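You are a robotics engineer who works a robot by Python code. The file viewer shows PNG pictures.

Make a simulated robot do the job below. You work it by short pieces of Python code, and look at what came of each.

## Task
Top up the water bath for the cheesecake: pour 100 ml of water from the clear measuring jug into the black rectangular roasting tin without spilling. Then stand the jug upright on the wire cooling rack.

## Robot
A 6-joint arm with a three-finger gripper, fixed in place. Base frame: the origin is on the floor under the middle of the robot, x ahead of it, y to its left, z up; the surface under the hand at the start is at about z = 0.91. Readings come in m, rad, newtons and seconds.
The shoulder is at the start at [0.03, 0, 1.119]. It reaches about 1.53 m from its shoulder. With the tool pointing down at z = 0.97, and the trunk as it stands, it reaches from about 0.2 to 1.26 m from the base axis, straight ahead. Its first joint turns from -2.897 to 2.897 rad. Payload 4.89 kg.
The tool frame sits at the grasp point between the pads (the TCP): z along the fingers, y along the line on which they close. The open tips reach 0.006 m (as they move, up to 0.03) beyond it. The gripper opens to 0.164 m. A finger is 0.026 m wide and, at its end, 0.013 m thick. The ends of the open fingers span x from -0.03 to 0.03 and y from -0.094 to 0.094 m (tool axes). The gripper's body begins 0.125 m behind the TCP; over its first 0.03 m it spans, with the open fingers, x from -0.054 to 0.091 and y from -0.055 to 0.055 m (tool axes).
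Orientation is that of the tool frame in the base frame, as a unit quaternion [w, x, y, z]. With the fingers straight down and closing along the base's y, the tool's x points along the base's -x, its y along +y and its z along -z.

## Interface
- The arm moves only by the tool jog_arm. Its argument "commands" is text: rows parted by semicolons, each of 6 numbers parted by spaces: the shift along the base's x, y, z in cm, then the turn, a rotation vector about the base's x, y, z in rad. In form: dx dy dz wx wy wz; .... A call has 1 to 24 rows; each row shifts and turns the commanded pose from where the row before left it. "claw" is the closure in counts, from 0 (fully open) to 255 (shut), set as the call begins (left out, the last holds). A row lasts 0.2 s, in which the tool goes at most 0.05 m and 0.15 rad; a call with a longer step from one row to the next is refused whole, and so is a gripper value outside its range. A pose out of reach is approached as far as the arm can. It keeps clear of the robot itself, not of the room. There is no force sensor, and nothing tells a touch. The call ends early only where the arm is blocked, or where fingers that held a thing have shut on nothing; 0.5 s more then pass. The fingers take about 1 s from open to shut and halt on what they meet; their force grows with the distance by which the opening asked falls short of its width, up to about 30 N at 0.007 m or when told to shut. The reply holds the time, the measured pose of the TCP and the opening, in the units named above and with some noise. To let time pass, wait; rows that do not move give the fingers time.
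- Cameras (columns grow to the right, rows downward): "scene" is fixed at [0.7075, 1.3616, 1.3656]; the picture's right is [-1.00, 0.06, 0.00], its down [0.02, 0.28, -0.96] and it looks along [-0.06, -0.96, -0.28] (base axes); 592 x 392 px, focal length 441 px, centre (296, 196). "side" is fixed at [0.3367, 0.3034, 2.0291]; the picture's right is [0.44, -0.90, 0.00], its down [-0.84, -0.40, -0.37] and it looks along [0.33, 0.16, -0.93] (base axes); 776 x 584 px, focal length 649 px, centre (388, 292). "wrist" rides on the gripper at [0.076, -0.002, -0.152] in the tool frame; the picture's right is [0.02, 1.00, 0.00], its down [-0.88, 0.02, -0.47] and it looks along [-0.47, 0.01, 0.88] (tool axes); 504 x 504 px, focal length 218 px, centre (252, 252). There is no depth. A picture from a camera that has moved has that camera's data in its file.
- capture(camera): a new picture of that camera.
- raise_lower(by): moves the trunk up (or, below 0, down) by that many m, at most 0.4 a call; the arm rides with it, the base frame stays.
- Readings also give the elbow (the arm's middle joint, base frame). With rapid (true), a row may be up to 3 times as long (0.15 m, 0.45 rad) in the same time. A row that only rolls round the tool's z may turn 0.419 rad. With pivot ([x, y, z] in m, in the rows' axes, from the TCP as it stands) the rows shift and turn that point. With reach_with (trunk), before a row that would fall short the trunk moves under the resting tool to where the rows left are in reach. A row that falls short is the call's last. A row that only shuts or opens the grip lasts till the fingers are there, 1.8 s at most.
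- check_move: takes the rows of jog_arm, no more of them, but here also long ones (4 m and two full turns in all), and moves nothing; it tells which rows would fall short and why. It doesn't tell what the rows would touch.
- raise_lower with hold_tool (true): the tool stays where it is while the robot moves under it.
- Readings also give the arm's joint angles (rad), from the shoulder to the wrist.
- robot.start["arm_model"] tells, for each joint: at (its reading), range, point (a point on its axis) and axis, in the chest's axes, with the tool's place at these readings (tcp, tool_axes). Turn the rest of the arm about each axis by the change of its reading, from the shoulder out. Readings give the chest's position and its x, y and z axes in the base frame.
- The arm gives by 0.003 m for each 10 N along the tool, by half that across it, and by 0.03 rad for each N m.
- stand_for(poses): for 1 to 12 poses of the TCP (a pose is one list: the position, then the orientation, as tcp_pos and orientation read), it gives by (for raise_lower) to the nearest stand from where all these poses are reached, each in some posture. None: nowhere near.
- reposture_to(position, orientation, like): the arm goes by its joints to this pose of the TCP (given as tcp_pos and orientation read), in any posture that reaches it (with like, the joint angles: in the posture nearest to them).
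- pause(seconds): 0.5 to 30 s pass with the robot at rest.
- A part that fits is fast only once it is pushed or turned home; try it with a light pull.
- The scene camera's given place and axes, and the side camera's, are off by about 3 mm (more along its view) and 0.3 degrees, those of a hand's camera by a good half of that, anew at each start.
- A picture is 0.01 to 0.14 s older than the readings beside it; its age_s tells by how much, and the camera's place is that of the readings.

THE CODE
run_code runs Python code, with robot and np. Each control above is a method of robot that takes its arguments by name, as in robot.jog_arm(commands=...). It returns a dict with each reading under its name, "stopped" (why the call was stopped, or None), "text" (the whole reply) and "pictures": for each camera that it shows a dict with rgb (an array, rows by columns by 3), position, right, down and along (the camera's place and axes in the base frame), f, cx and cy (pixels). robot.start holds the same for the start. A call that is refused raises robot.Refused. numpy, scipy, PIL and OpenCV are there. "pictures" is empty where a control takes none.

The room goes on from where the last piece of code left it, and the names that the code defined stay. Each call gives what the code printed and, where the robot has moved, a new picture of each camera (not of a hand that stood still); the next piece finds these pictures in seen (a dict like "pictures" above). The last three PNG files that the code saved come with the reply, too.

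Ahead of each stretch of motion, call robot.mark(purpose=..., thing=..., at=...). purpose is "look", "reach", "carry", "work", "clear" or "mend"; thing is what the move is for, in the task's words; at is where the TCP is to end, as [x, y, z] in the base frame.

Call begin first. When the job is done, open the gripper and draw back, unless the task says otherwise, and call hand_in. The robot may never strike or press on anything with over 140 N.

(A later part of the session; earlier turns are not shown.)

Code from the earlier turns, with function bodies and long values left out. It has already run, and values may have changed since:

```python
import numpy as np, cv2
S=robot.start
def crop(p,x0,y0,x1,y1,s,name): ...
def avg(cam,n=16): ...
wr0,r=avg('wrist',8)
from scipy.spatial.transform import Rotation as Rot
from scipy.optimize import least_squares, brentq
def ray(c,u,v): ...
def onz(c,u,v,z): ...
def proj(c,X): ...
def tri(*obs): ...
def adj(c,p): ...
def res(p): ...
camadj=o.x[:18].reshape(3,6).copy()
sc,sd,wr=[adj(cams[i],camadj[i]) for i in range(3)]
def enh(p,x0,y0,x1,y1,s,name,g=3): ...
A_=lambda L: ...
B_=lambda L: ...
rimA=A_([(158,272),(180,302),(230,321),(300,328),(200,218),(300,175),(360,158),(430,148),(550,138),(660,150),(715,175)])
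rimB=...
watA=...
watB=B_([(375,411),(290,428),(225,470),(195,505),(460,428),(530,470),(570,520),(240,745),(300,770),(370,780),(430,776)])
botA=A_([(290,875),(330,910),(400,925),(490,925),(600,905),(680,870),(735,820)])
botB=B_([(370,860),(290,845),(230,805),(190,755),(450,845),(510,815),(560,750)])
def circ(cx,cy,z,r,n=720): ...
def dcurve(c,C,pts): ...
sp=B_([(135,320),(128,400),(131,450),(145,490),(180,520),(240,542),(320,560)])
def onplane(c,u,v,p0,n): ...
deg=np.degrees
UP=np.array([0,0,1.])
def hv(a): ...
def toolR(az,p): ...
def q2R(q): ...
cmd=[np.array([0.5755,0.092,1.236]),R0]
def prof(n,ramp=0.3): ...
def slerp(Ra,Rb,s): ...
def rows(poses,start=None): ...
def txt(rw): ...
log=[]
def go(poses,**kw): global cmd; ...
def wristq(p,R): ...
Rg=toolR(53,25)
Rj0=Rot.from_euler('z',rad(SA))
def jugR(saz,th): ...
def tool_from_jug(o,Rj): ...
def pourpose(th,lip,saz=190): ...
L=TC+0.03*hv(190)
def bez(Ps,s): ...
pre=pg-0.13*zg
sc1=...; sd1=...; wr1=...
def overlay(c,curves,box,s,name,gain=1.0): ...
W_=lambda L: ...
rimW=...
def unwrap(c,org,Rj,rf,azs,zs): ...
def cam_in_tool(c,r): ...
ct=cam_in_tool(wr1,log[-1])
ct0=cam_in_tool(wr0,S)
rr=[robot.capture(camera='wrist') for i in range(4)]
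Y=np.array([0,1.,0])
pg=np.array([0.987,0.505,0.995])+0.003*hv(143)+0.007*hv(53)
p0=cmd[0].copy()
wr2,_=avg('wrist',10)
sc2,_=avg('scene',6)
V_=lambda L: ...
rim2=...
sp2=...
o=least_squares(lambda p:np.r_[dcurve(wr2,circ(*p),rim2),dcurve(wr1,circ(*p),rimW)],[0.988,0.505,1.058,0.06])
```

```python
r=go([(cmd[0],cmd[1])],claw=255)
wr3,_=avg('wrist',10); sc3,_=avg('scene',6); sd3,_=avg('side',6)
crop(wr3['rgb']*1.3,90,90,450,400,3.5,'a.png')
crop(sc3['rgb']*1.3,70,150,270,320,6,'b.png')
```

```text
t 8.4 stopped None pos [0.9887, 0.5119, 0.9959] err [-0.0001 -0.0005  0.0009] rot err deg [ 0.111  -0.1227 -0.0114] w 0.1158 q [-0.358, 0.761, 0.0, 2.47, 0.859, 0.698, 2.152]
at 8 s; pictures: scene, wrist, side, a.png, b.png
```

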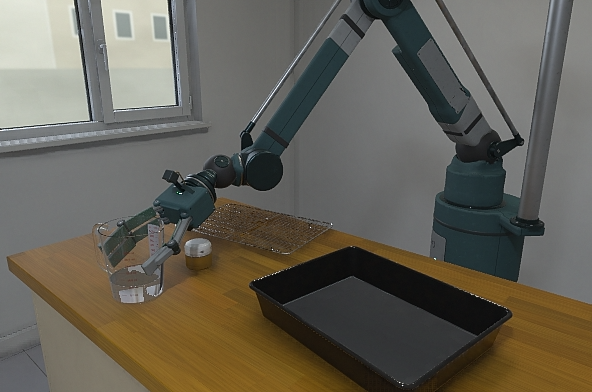

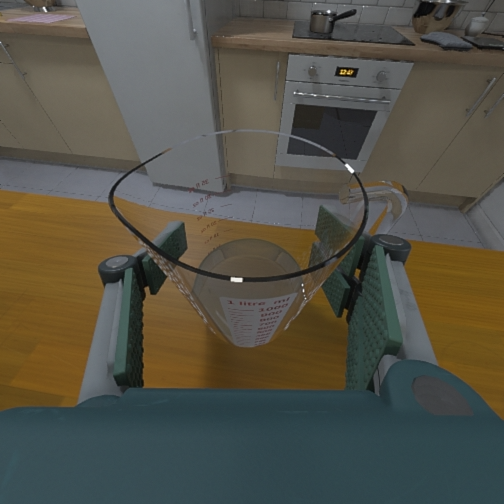

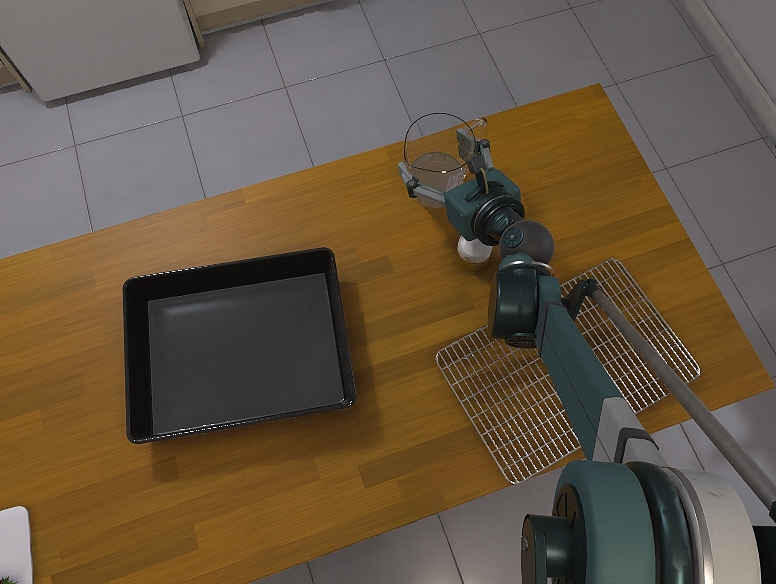

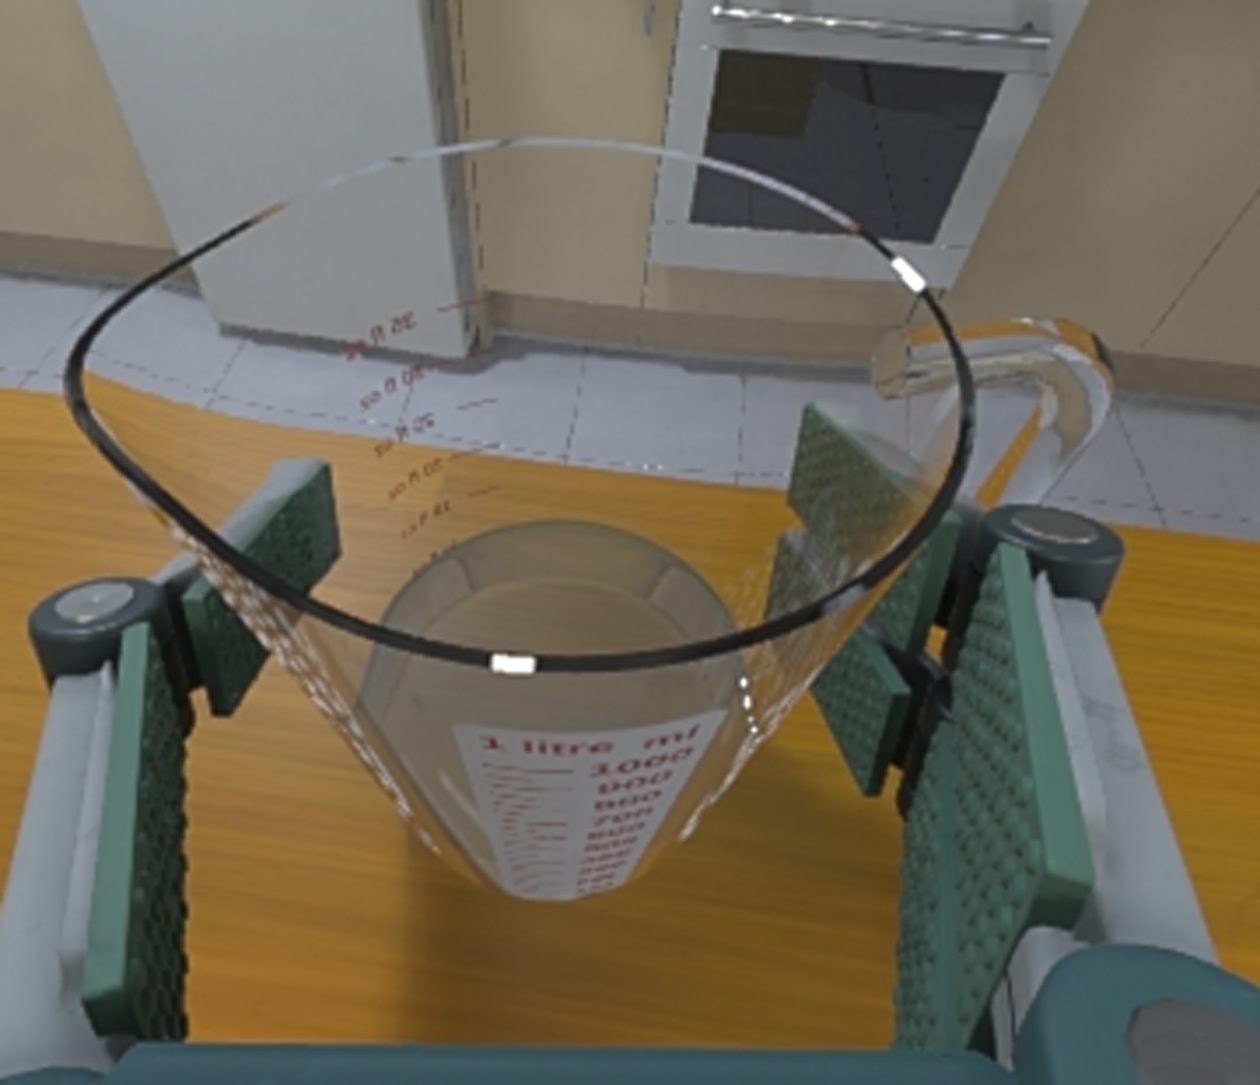

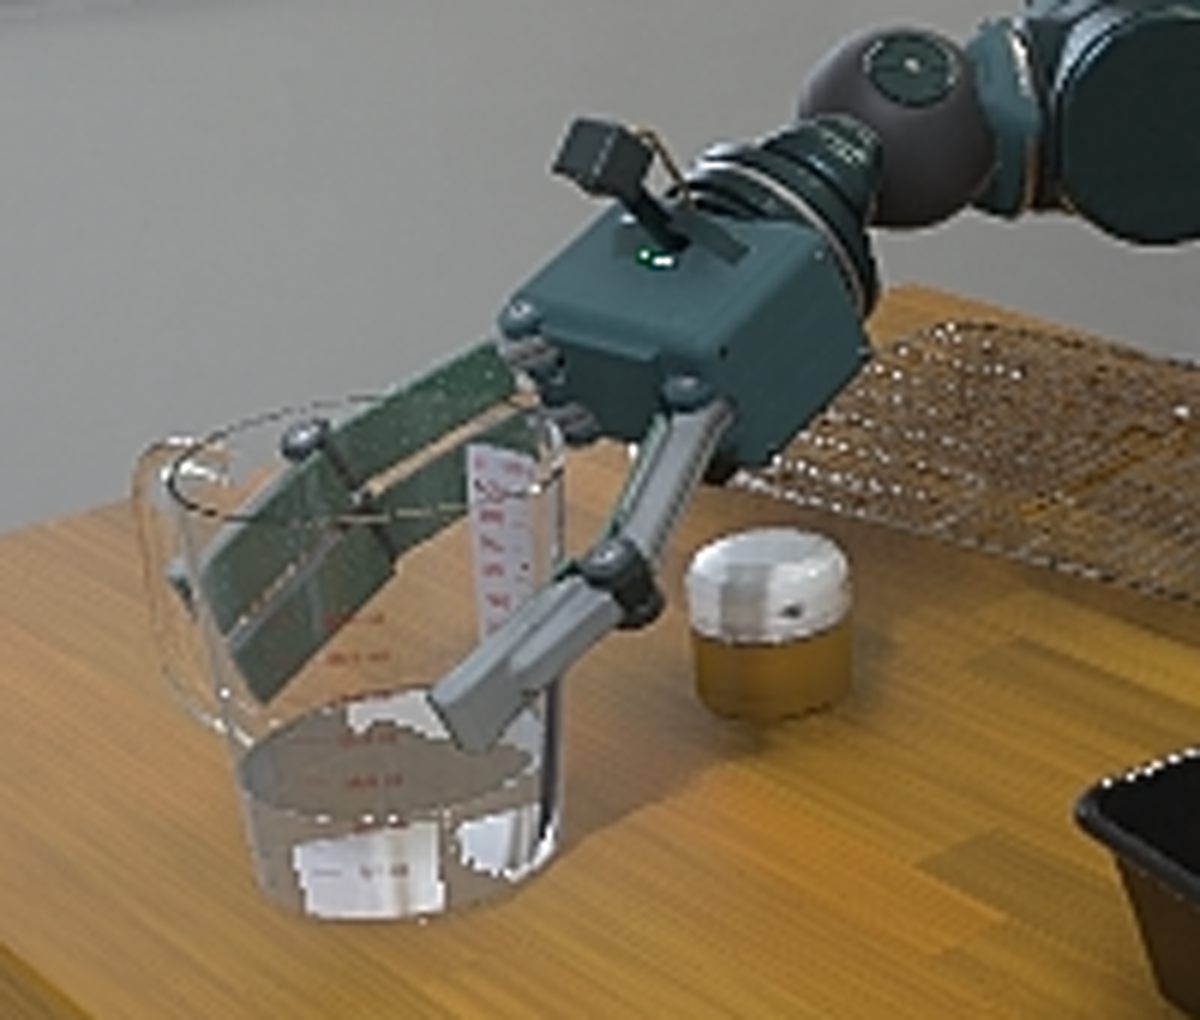

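```python
JO=np.array([0.9842,0.5080,0.908])
G=[Rj0.inv().apply(cmd[0]-JO),Rj0.inv()*cmd[1]]
pe,Re=pourpose(0,L+UP*1.16)
p0=cmd[0].copy()
ss=prof(20,0.3)
poses=[]
for s in ss:
    p=bez([p0,p0+UP*0.11,p0*0.7+pe*0.3+UP*0.11,pe+0.1*(p0-pe)*[1,1,0]+UP*0.005,pe],s)
    u=np.clip(np.linalg.norm((p-p0)[:2])/np.linalg.norm((pe-p0)[:2]),0,1)
    poses.append((p,slerp(Rg,Re,u)))
print(np.array([p for p,_ in poses])); rw=rows(poses); print(np.linalg.norm(rw[:,:3],axis=1))
ck=robot.check_move(commands=txt(rw))['text']; print(ck)
if 'every row' in ck:
    robot.mark(purpose='carry',thing='clear measuring jug',at=[float(v) for v in pe])
    r=go(poses)
```

```text
[[0.9888 0.5124 0.9976]
 [0.9884 0.5126 1.0052]
 [0.9867 0.5133 1.0172]
 [0.982  0.5152 1.0326]
 [0.9723 0.5193 1.0502]
 [0.955  0.5265 1.0682]
 [0.9296 0.5371 1.0838]
 [0.8983 0.5502 1.0954]
 [0.8619 0.5654 1.1035]
 [0.8216 0.5822 1.1083]
 [0.7788 0.6001 1.1105]
 [0.735  0.6184 1.1104]
 [0.692  0.6364 1.1086]
 [0.6518 0.6532 1.1057]
 [0.6193 0.6668 1.1026]
 [0.597  0.6761 1.1001]
 [0.5832 0.6818 1.0985]
 [0.5755 0.685  1.0976]
 [0.5719 0.6866 1.0971]
 [0.5709 0.687  1.097 ]]
[0.2602 0.7617 1.2153 1.6227 2.0434 2.603  3.1582 3.59   4.0244 4.3925 4.6457 4.7465 4.6631 4.3675 3.5404 2.4219 1.5062 0.8374 0.3963 0.1133]
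every row is in reach
t 12.7 stopped None pos [0.5714, 0.6865, 1.0993] err [ 0.0005 -0.0005  0.0023] rot err deg [ 0.2269 -0.2766 -0.353 ] w 0.1158 q [-0.649, 0.442, 0.0, 2.48, 1.052, 1.014, 1.857]
at 13 s; pictures: scene, wrist, side
```

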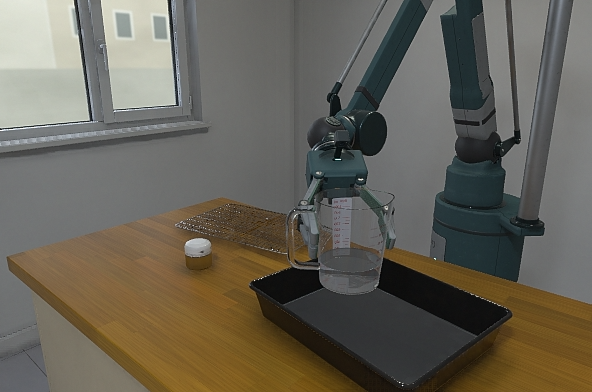

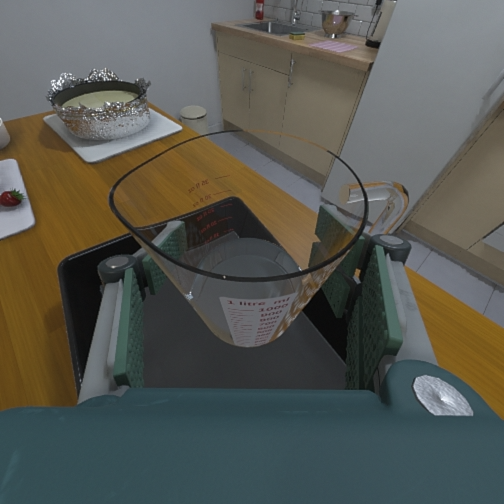

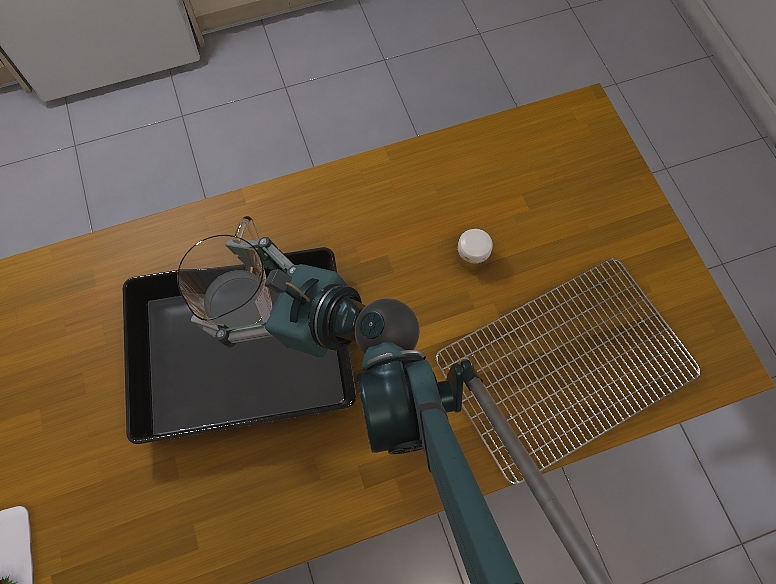

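```python
def snap(n=10):
    w,_=avg('wrist',n); s,_=avg('scene',n); d,_=avg('side',n)
    return dict(w=w,s=adj(s,camadj[0]),d=adj(d,camadj[1]),cmd=[cmd[0].copy(),cmd[1]],r=log[-1])
A4=snap()
print({k:v for k,v in A4['w'].items() if k!='rgb'})
crop(A4['s']['rgb']*1.5,280,175,405,305,8,'a.png')
crop(A4['w']['rgb']*1.5,90,90,450,400,3.5,'b.png')
crop(A4['d']['rgb']*1.5,165,210,295,350,7,'c.png')
```

```text
{'position': array([0.572 , 0.5805, 1.2318]), 'right': array([0.9988, 0.041 , 0.0245]), 'down': array([ 0.0476, -0.7984, -0.6004]), 'along': array([-0.0051,  0.6008, -0.7994]), 'f': 218.5, 'cx': 252.0, 'cy': 252.0, 'age_s': 0.03}
at 13 s; pictures: a.png, b.png, c.png
```

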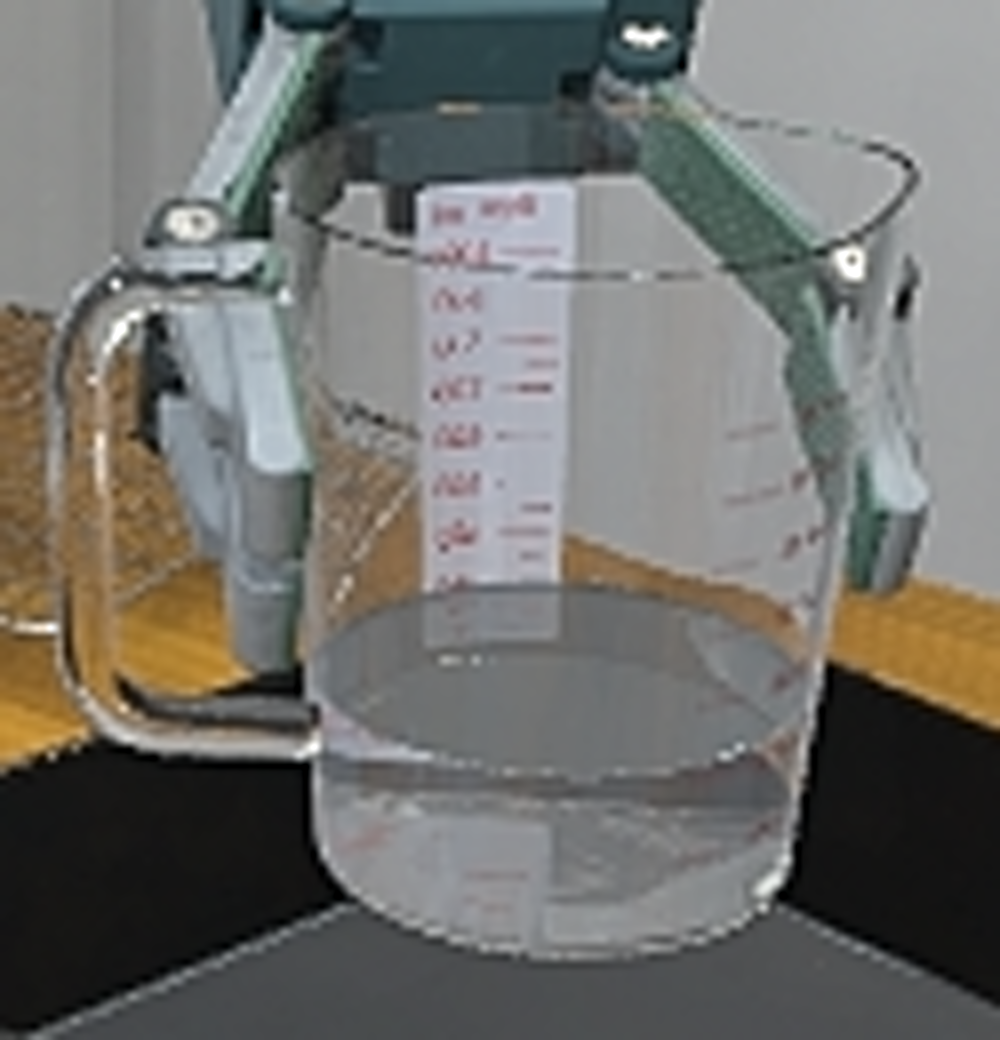

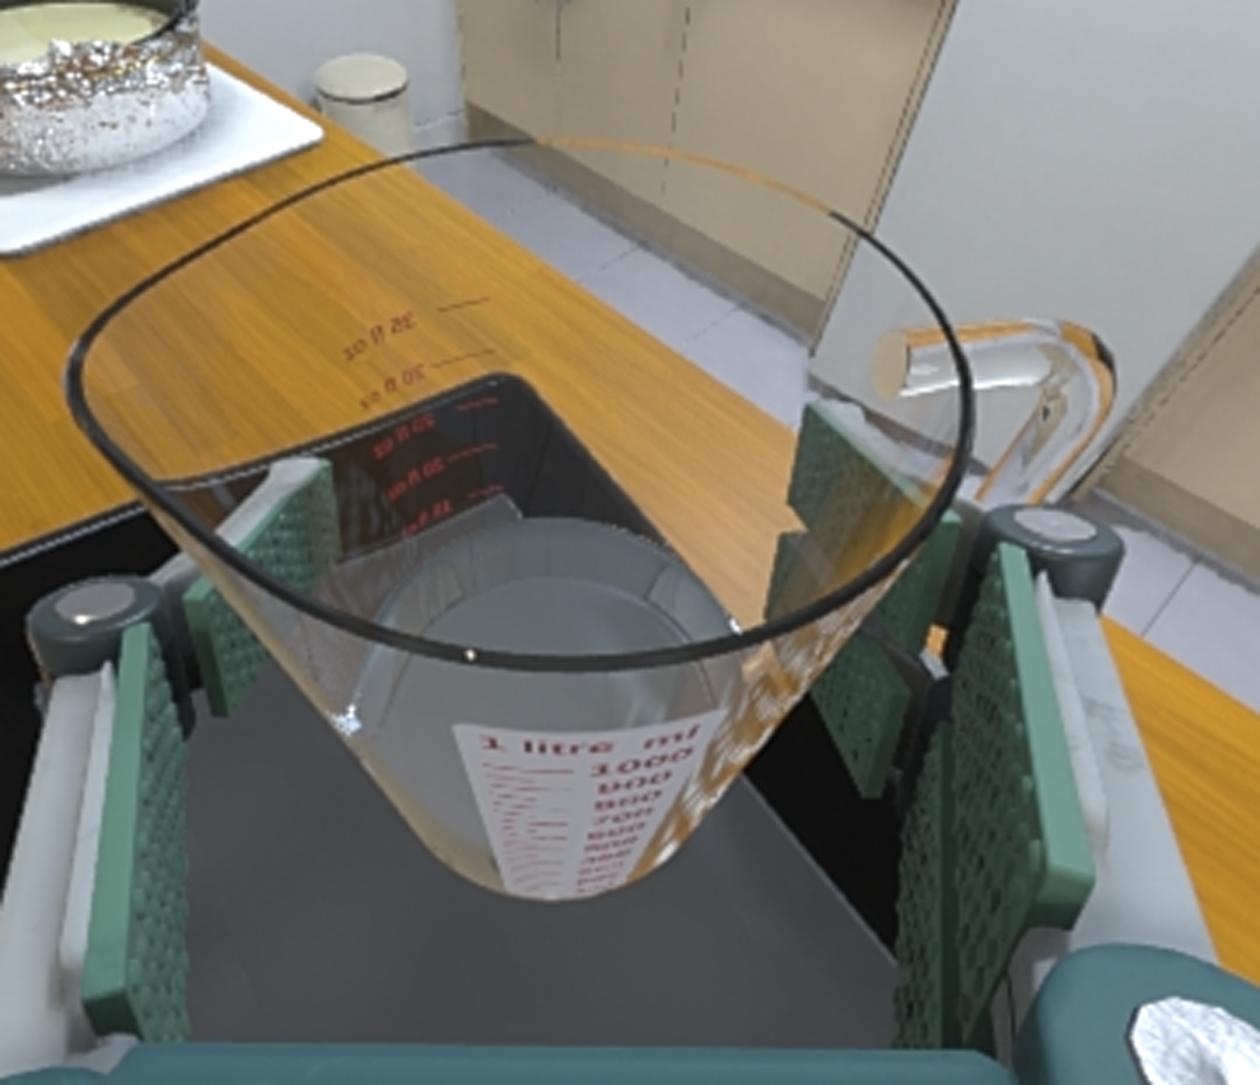

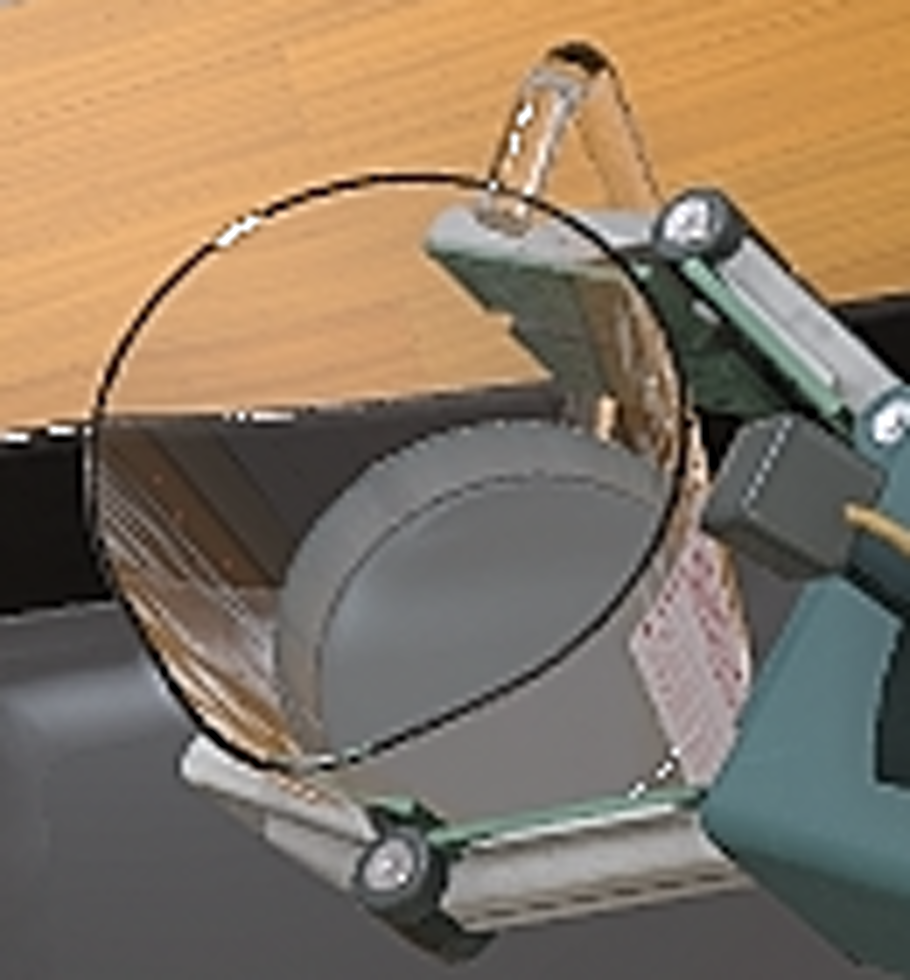

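```python
from scipy.ndimage import map_coordinates, gaussian_filter1d
def samp(c,uv,ch=None):
    im=np.asarray(c['rgb'],float); g=im.mean(2) if ch is None else im@np.asarray(ch,float)
    return map_coordinates(g,[uv[...,1]-0.5,uv[...,0]-0.5],order=3,mode='nearest')
# shape: rb (mid-wall at z=0), rt (mid-wall at H), H, A, sig, pw
def rmid(sh,ph,z):
    rb,rt,H,A,sig,pw=sh[:6]; ph=(ph+np.pi)%(2*np.pi)-np.pi; u=np.clip(z/H,1e-6,None)
    return rb+(rt-rb)*z/H+A*np.exp(-(ph/sig)**2)*u**pw
def ring(sh,z,off=0,n=360):
    ph=np.linspace(-np.pi,np.pi,n,endpoint=False); r=rmid(sh,ph,z)+off
    return np.stack([r*np.cos(ph),r*np.sin(ph),z+0*ph],1)
def T(pose,X): return pose[0]+pose[1].apply(X)
def ridge(c,C,half,wid,step=4,thr=12):
    uv=proj(c,C); t=np.roll(uv,-1,0)-np.roll(uv,1,0); t/=np.linalg.norm(t,axis=1)[:,None]; nrm=np.stack([-t[:,1],t[:,0]],1)
    s=np.arange(-half-2*wid,half+2*wid+.01,0.1); out=[]
    pr=samp(c,uv[::step,None]+nrm[::step,None]*s[None,:,None]); k=int(round(wid*10))
    for i,p in zip(range(0,len(uv),step),pr):
        g=gaussian_filter1d(p,wid*3); m=np.abs(s)<=half; j=np.where(m)[0][np.argmin(g[m])]
        l,r_=g[j-k]-g[j],g[j+k]-g[j]
        if min(l,r_)<thr: continue
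        # half-level edges
        lo=p[max(j-3,0):j+4].min(); a=j
        while p[a]<(lo+g[j-k])/2 and a>0: a-=1
        b=j
        while p[b]<(lo+g[j+k])/2 and b<len(s)-1: b+=1
        out.append(uv[i]+nrm[i]*(s[a]+s[b])/2)
    return np.array(out)
sh0=np.array([0.049,0.061,0.15,0.0117,0.42,1.0])
S4=lambda L:np.array(L,float)/8+[280,175]
D4=lambda L:np.array(L,float)/7+[165,210]
rimS4=S4([(315,224),(360,243),(400,255),(560,275),(640,275),(720,272),(820,248),(880,216),(912,180),(900,157),(870,145),(800,130),(750,122),(620,110),(460,108)])
rimD4=D4([(400,178),(300,198),(235,231),(150,312),(105,400),(92,490),(110,575),(170,690),(230,745),(300,766),(370,750),(450,713),(540,670),(620,600),(672,510),(684,420),(660,320),(600,243),(540,203),(470,183)])
rimW4=V_([(500,145),(400,160),(300,199),(200,253),(110,316),(75,375),(90,430),(150,492),(230,558),(320,614),(420,649),(540,664),(660,659),(780,628),(880,568),(945,495),(966,400),(945,320),(890,254),(835,215),(740,172),(640,148)])
def dp(pose,v): return (pose[0]+v[:3],Rot.from_rotvec(v[3:6])*pose[1])
def jug_from_tool(p,R,G_=None):
    g=G_ or G; Rj=R*g[1].inv(); return (p-Rj.apply(g[0]),Rj)
J4=jug_from_tool(*A4['cmd']); Jt=(np.array([0.9865,0.5055,0.908]),Rj0)
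def autorim(c,pose,pts,half,wid,step):
    o=least_squares(lambda v:np.r_[dcurve(c,T(dp(pose,v),ring(sh0,0.15)),pts),v[:3]/0.01,v[3:]/0.03],np.zeros(6))
    return ridge(c,T(dp(pose,o.x),ring(sh0,0.15)),half,wid,step)
RP={'sd0':autorim(sd,Jt,np.r_[rimB,sp],1.2,2.2,6),'w1':autorim(wr1,Jt,np.r_[rimW,W_([(153,230),(200,288),(200,172)])],1.2,2.5,6),
 'w2':autorim(wr2,Jt,np.r_[rim2,sp2],2,4,4),'w4':autorim(A4['w'],J4,rimW4,2,4,4),'d4':autorim(A4['d'],J4,rimD4,1.2,2.2,6)}
print({k:len(v) for k,v in RP.items()})
crop(wr2['rgb']*1.5,185,165,250,255,12,'a.png')
crop(A4['w']['rgb']*1.5,185,165,250,255,12,'b.png')
crop(A4['w']['rgb']*1.5,185,225,320,355,8,'c.png')
```

```text
{'sd0': 58, 'w1': 34, 'w2': 53, 'w4': 70, 'd4': 49}
at 13 s; pictures: a.png, b.png, c.png
```

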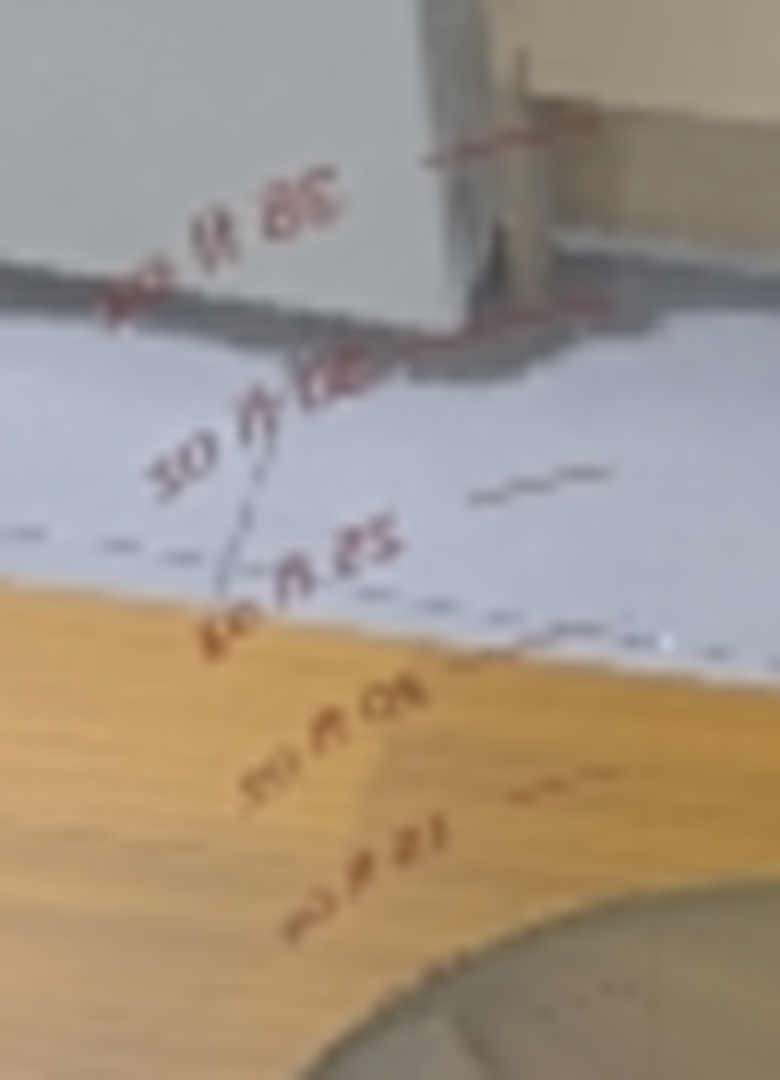

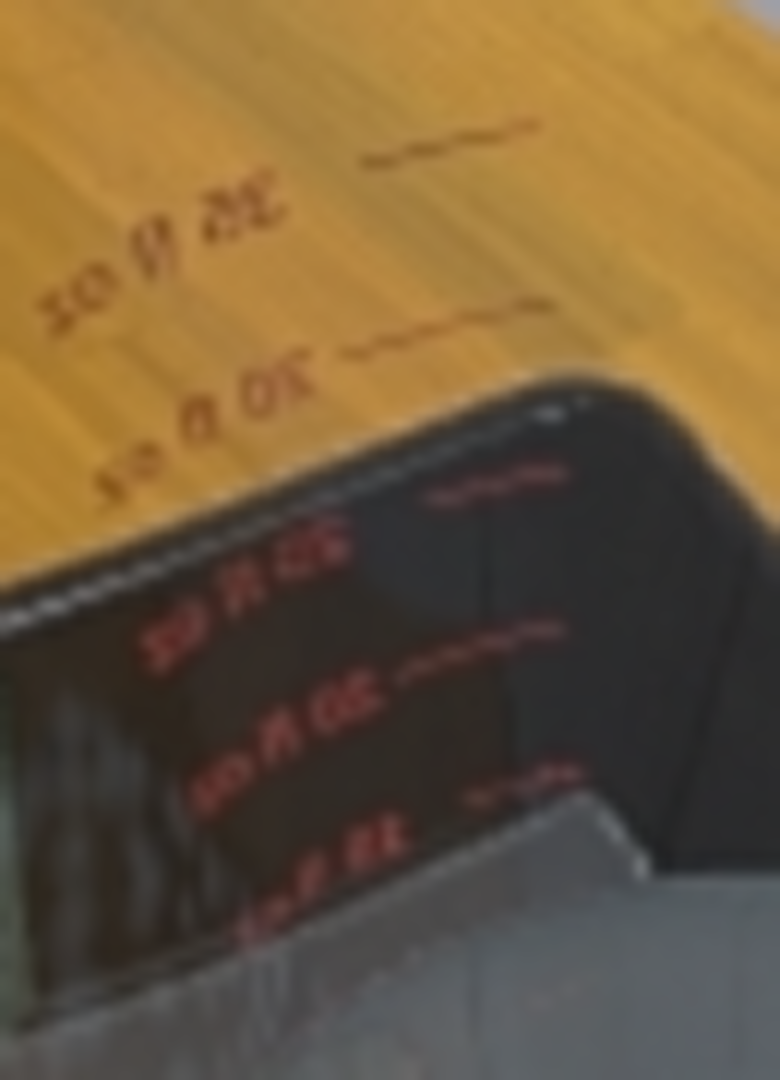

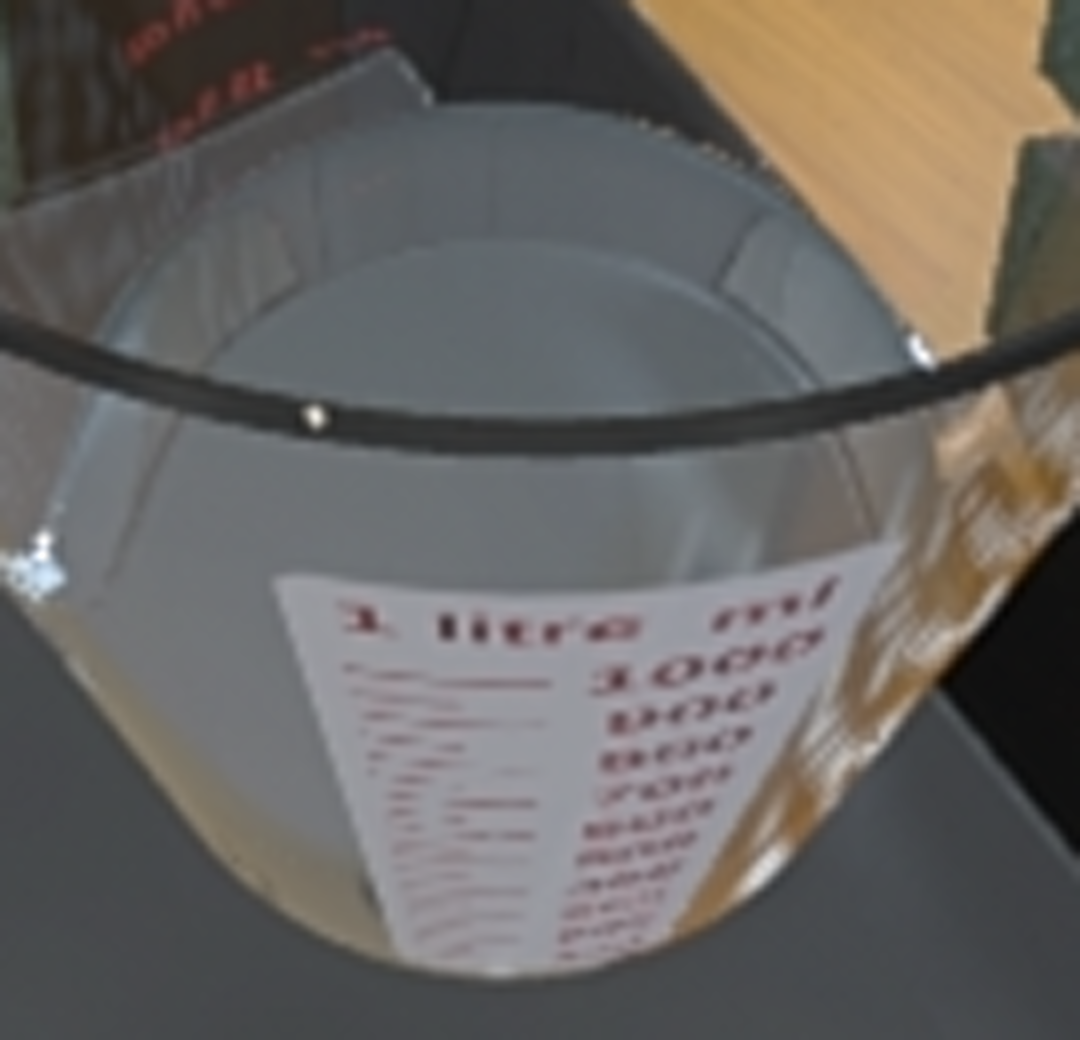

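```python
M_=lambda L:np.array(L,float)/12+[185,165]
N_=lambda L:np.array(L,float)/12+[200,190]
K_=lambda L:np.array(L,float)/8+[185,225]
oz=28.413
marks={'w2':list(zip(oz*np.array([35,30,25,20,15]),M_([(515,143),(500,326),(540,483),(530,645),(560,782)])))+list(zip([1000,900,800],K_([(520,685),(545,732),(540,772)]))),
'w4':list(zip(oz*np.array([35,30,25,20,15]),M_([(450,146),(445,327),(497,485),(482,648),(525,783)])))+list(zip([1000,900,700,600],K_([(490,684),(470,724),(495,804),(505,836)]))),
'w1':list(zip(range(1000,0,-100),N_([(510,276),(500,348),(520,425),(505,492),(520,557),(525,617),(520,686),(520,738),(525,797),(520,853)]))),
's0':list(zip(oz*np.array([35,30,25,20,15,5]),A_([(325,475),(335,536),(340,597),(365,661),(367,716),(390,855)]))),
's4':list(zip(oz*np.array([35,30,25]),S4([(750,435),(752,497),(738,570)])))+list(zip([1000,800,700,600,400],S4([(530,252),(528,340),(528,388),(520,436),(524,532)])))}
bots={'s0':botA,'sd0':botB[:5],'w1':W_([(400,757),(440,771),(490,776),(550,769),(600,745)]),'w2':K_([(440,965),(530,983),(620,972)]),'w4':K_([(260,893),(330,945),(410,972),(505,981),(600,968),(680,938),(740,900)]),
's4':S4([(325,870),(380,918),(460,948),(570,962),(680,948),(750,918),(785,880)])}
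rims={'s0':rimA,'sd0':RP['sd0'],'w1':np.r_[RP['w1'],rimW[:4]],'w2':np.r_[RP['w2'],rim2[:6]],'w4':np.r_[RP['w4'],rimW4[-2:]],'d4':RP['d4'],'s4':rimS4}
wats={'s0':watA,'sd0':watB[:7],'w2':K_([(135,325),(200,238),(300,165),(400,122),(530,104),(650,116),(760,160),(860,240),(925,335)]),'w1':N_([(200,285),(300,203),(380,158),(580,128),(850,205),(920,265)])}
sil4=S4([(832,640),(818,700),(808,760),(796,850),(315,820),(313,780),(890,255)])
def area(sh,z,spout):
    ph=np.linspace(-np.pi,np.pi,180,endpoint=False)[None]; s=np.array(sh); 
    if not spout: s[3]=0
    return ((rmid(s,ph,z[:,None])-sh[6]/2)**2).mean(1)*np.pi
def voltab(sh,spout):
    z=np.linspace(sh[7],sh[2],60); a=area(sh,z,spout); return z,np.r_[0,np.cumsum((a[1:]+a[:-1])/2*np.diff(z))]*1e6
def dcur(c,C,pts):
    uv=proj(c,C); b=np.roll(uv,-1,0); pts=np.atleast_2d(pts)
    i=np.argmin((((uv+b)[None]/2-pts[:,None])**2).sum(2),1); t=b[i]-uv[i]; t/=np.linalg.norm(t,axis=1)[:,None]; d=pts-uv[i]
    return t[:,0]*d[:,1]-t[:,1]*d[:,0]
Cn=dict(position=np.array([0.0762,-0.0016,-0.1525]),right=np.array([0.0219,0.9998,0.0]),down=np.array([-0.881,0.0193,-0.4725]),along=np.array([-0.4724,0.0104,0.8813]),f=218.5,cx=252.,cy=252.)
def wcam(ct,pose,rgb=None):
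    q=dict(ct); q['position']=T(pose,ct['position']); q['rgb']=rgb
    for k in('right','down','along'): q[k]=pose[1].apply(np.array(ct[k]))
    return q
def silres(c,pose,sh,pts):
    out=[]; zs=np.linspace(0,sh[2],61)
    UV=np.array([proj(c,T(pose,ring(sh,z,sh[6]/2,120))) for z in zs]); ax=proj(c,T(pose,np.array([[0,0,0],[0,0,sh[2]]])))
    t=ax[1]-ax[0]; t/=np.linalg.norm(t); n=np.array([-t[1],t[0]])
    for p in pts:
        sg=np.sign((p-ax[0])@n); nn=n*sg-t*0.1; j=np.argmax(UV@nn,1); E=UV[np.arange(len(zs)),j]
        out.append((p@n-np.interp(p@t,E@t,E@n))*sg)
    return np.array(out)
T1=(pre.copy(),Rg); T2=(pg.copy(),Rg); T4=tuple(A4['cmd'])
def unpack(p):
    sh=p[:8]; V0=p[8]*1000; jt=(Jt[0]+p[9:12],Rot.from_euler('z',p[12])*Jt[1]); j4=dp(J4,p[13:19])
    ctl=adj(Cn,p[19:25]); s_=adj(sc,p[25:31]); d_=adj(sd,p[31:37])
    t1,t2,t4=dp(T1,p[37:43]),dp(T2,p[43:49]),dp(T4,p[49:55])
    cams={'s0':(s_,jt),'sd0':(d_,jt),'w1':(wcam(ctl,t1),jt),'w2':(wcam(ctl,t2),jt),'w4':(wcam(ctl,t4),j4),'s4':(s_,j4),'d4':(d_,j4)}
    return sh,V0,cams,ctl,t4,j4
def gres(p,spout,det=False):
    sh,V0,cams,ctl,t4,j4=unpack(p); z,V=voltab(sh,spout); R={}
    for k,(c,j) in cams.items():
        R['rim'+k]=dcur(c,T(j,ring(sh,sh[2])),rims[k])/0.3
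        if k in bots: R['bot'+k]=dcur(c,T(j,ring(sh,0,sh[6]/2)),bots[k])/0.4
        if k in marks: R['mk'+k]=np.array([dcur(c,T(j,ring(sh,np.interp(v,V,z),sh[6]/2+0.0003)),q)[0] for v,q in marks[k]])/0.3
        if k in wats: R['wat'+k]=dcur(c,T(j,ring(sh,np.interp(V0,V,z),-sh[6]/2)),wats[k])/0.4
    R['sil']=silres(*cams['s4'],sh,sil4)/0.5
    pr=lambda v,a,b:np.r_[v[:3]/a,v[3:]/b]
    R['pr']=np.r_[pr(p[19:25],.002,.003),pr(p[25:31],.003,.003),pr(p[31:37],.003,.003),pr(p[37:43],.0007,.002),pr(p[43:49],.0007,.002),pr(p[49:55],.002,.006),(sh[6]-0.002)/0.0002,p[11]/0.003]
    return R if det else np.concatenate(list(R.values()))
p0_=np.r_[sh0,0.002,0.003,0.305,np.zeros(46)]
fits={}
for spout in(1,0):
    o=least_squares(gres,p0_,args=(spout,),loss='soft_l1',x_scale='jac',max_nfev=25); fits[spout]=o.x
    print('spout',spout,'cost',o.cost,'\nshape',o.x[:8]*[1e3,1e3,1e3,1e3,1,1,1e3,1e3],'V0',o.x[8]*1000,'\njt',o.x[9:13],'\n',o.x[13:].reshape(-1,6))
    for k,v in gres(o.x,spout,True).items(): print(k,np.round(v,1) if not k.startswith('rim') and k!='pr' else round(v.std(),2))
```

```text
spout 1 cost 116.0807832622395 
shape [ 49.3234  61.2852 147.6385  11.0912   0.3874   7.6878   2.0256   0.2296] V0 305.9645406029392 
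jt [0.0022 0.0005 0.0009 0.0011] 
 [[ 0.0033  0.0031  0.0013  0.0048  0.0005  0.0217]
 [ 0.0002  0.0025 -0.0016 -0.0019  0.0012 -0.0028]
 [-0.0025 -0.0002 -0.0028 -0.0004 -0.0003  0.0042]
 [ 0.0014  0.0033 -0.0004  0.0017  0.0013 -0.0038]
 [ 0.0004 -0.0002 -0.0003 -0.0002  0.001  -0.0008]
 [-0.0005 -0.0001  0.0003 -0.0002 -0.0024  0.0005]
 [ 0.0013  0.0009  0.0009  0.0065 -0.0011  0.0019]]
rims0 0.68
bots0 [ 0.7 -0.1 -1.  -0.9 -0.1 -0.  -0. ]
mks0 [-1.2 -0.   0.6  1.  -2.  -0.6]
wats0 [-2.1 -0.4 -0.5 -0.6 -1.  -0.8 -0.8 -4.5 -2.8 -1.5 -1.9 -3.6 -3.5 -4.1]
rimsd0 0.4
botsd0 [-0.1  0.2 -0.9 -1.2 -0.8]
watsd0 [ 0.8  0.2 -0.6 -0.6  0.2 -0.2 -0.7]
rimw1 0.41
botw1 [ 0.2 -0.7 -1.5 -0.5  0.2]
mkw1 [-0.7 -0.9  0.2  0.2 -0.3 -1.4  1.  -0.9 -0.5 -0.2]
watw1 [-0.4 -2.5 -1.7 -2.7 -2.7 -2.8]
rimw2 1.14
botw2 [-1.1  1.4  1.2]
mkw2 [-0.5 -0.5 -0.2 -0.6  0.1 -0.6  0.3  0.7]
watw2 [ 0.6  0.8  0.6  1.6  2.1  3.1  2.6  0.9 -1. ]
rimw4 0.86
botw4 [-0.   2.1  1.6  1.   0.6  0.5  0.4]
mkw4 [ 0.1  0.3 -0.4 -0.5 -0.1 -0.7 -1.8 -0.  -0.1]
rims4 0.53
bots4 [ 0.6  0.8  0.9  0.9 -0.1 -0.8 -0.8]
mks4 [ 0.3 -0.6  0.8  1.4  0.7 -0.5 -1.3 -1.2]
rimd4 0.7
sil [ 2.   0.7  0.4  0.7  0.2 -0.   0.4]
pr 0.65
spout 0 cost 115.65491627484322 
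shape [ 49.3413  61.2967 147.6687  11.0944   0.3874   6.2298   2.0186   0.2876] V0 305.7694560427953 
jt [0.0023 0.0005 0.0008 0.0011] 
 [[ 0.0033  0.0031  0.0012  0.0048  0.0006  0.0219]
 [ 0.0002  0.0025 -0.0016 -0.0019  0.0011 -0.0028]
 [-0.0025 -0.     -0.0028 -0.0004 -0.0003  0.0042]
 [ 0.0013  0.0032 -0.0003  0.0017  0.0012 -0.0038]
 [ 0.0004 -0.0002 -0.0003 -0.0002  0.001  -0.0008]
 [-0.0005 -0.0001  0.0002 -0.0002 -0.0024  0.0005]
 [ 0.0012  0.0009  0.0009  0.0065 -0.001   0.002 ]]
rims0 0.68
bots0 [ 0.7 -0.1 -1.  -0.9 -0.1 -0.  -0. ]
mks0 [-1.1 -0.1  0.5  1.  -2.  -0.6]
wats0 [-2.1 -0.4 -0.5 -0.6 -1.  -0.8 -0.9 -4.5 -2.8 -1.5 -1.9 -3.6 -3.5 -4.1]
rimsd0 0.4
botsd0 [-0.1  0.2 -0.9 -1.2 -0.8]
watsd0 [ 0.8  0.2 -0.6 -0.6  0.2 -0.2 -0.7]
rimw1 0.41
botw1 [ 0.1 -0.7 -1.5 -0.5  0.2]
mkw1 [-0.6 -1.   0.1  0.2 -0.4 -1.4  1.  -0.9 -0.5 -0.1]
watw1 [-0.4 -2.5 -1.7 -2.6 -2.7 -2.8]
rimw2 1.14
botw2 [-1.1  1.4  1.2]
mkw2 [-0.6 -0.5 -0.1 -0.6  0.1 -0.6  0.3  0.7]
watw2 [ 0.6  0.8  0.5  1.6  2.1  3.1  2.6  0.8 -1. ]
rimw4 0.86
botw4 [-0.   2.   1.6  1.   0.6  0.5  0.4]
mkw4 [-0.   0.3 -0.3 -0.5 -0.1 -0.6 -1.8 -0.  -0.1]
rims4 0.52
bots4 [ 0.6  0.8  0.9  0.9 -0.1 -0.8 -0.7]
mks4 [ 0.3 -0.6  0.8  1.3  0.8 -0.5 -1.2 -1.2]
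rimd4 0.7
sil [ 2.   0.8  0.5  0.8  0.2 -0.  -0. ]
pr 0.65
at 13 s; pictures: none, as the robot has not moved
```

```python
sh,V0,cams_,ctl,t4,j4=unpack(fits[0])
def gen(sh,ph,pw,n=40):
    s=np.array(sh); s[5]=pw; z=np.linspace(0,sh[2],n); r=rmid(s,ph+0*z,z)+sh[6]/2
    return np.stack([r*np.cos(ph),r*np.sin(ph),z],1)
z,V=voltab(sh,0); hw=np.interp(V0,V,z); print(hw,np.interp([100,200,300,400,1000],V,z),V[-1])
for k,im,box,s,nm in(('w1',wr1,(170,115,320,275),7,'a.png'),('s4',A4['s'],(300,175,405,305),9,'b.png')):
    c,j=cams_[k]; c=dict(c); c['rgb']=im['rgb']
    overlay(c,[(T(j,gen(sh,0,1)),(255,0,0)),(T(j,gen(sh,0,6)),(0,255,0)),(T(j,gen(sh,np.pi,6)),(0,255,0)),(T(j,ring(sh,sh[2],0,72)),(255,255,0)),(T(j,ring(sh,0,0.001,72)),(255,255,0)),(T(j,ring(sh,hw,-0.001,72)),(0,255,255))],box,s,nm,1.4)
enh(A4['s'],350,180,405,300,9,'c.png',3)
```

```text
0.03930553467655701 [0.0136 0.0264 0.0386 0.0504 0.1136] 1371.7566677975294
at 13 s; pictures: a.png, b.png, c.png
```

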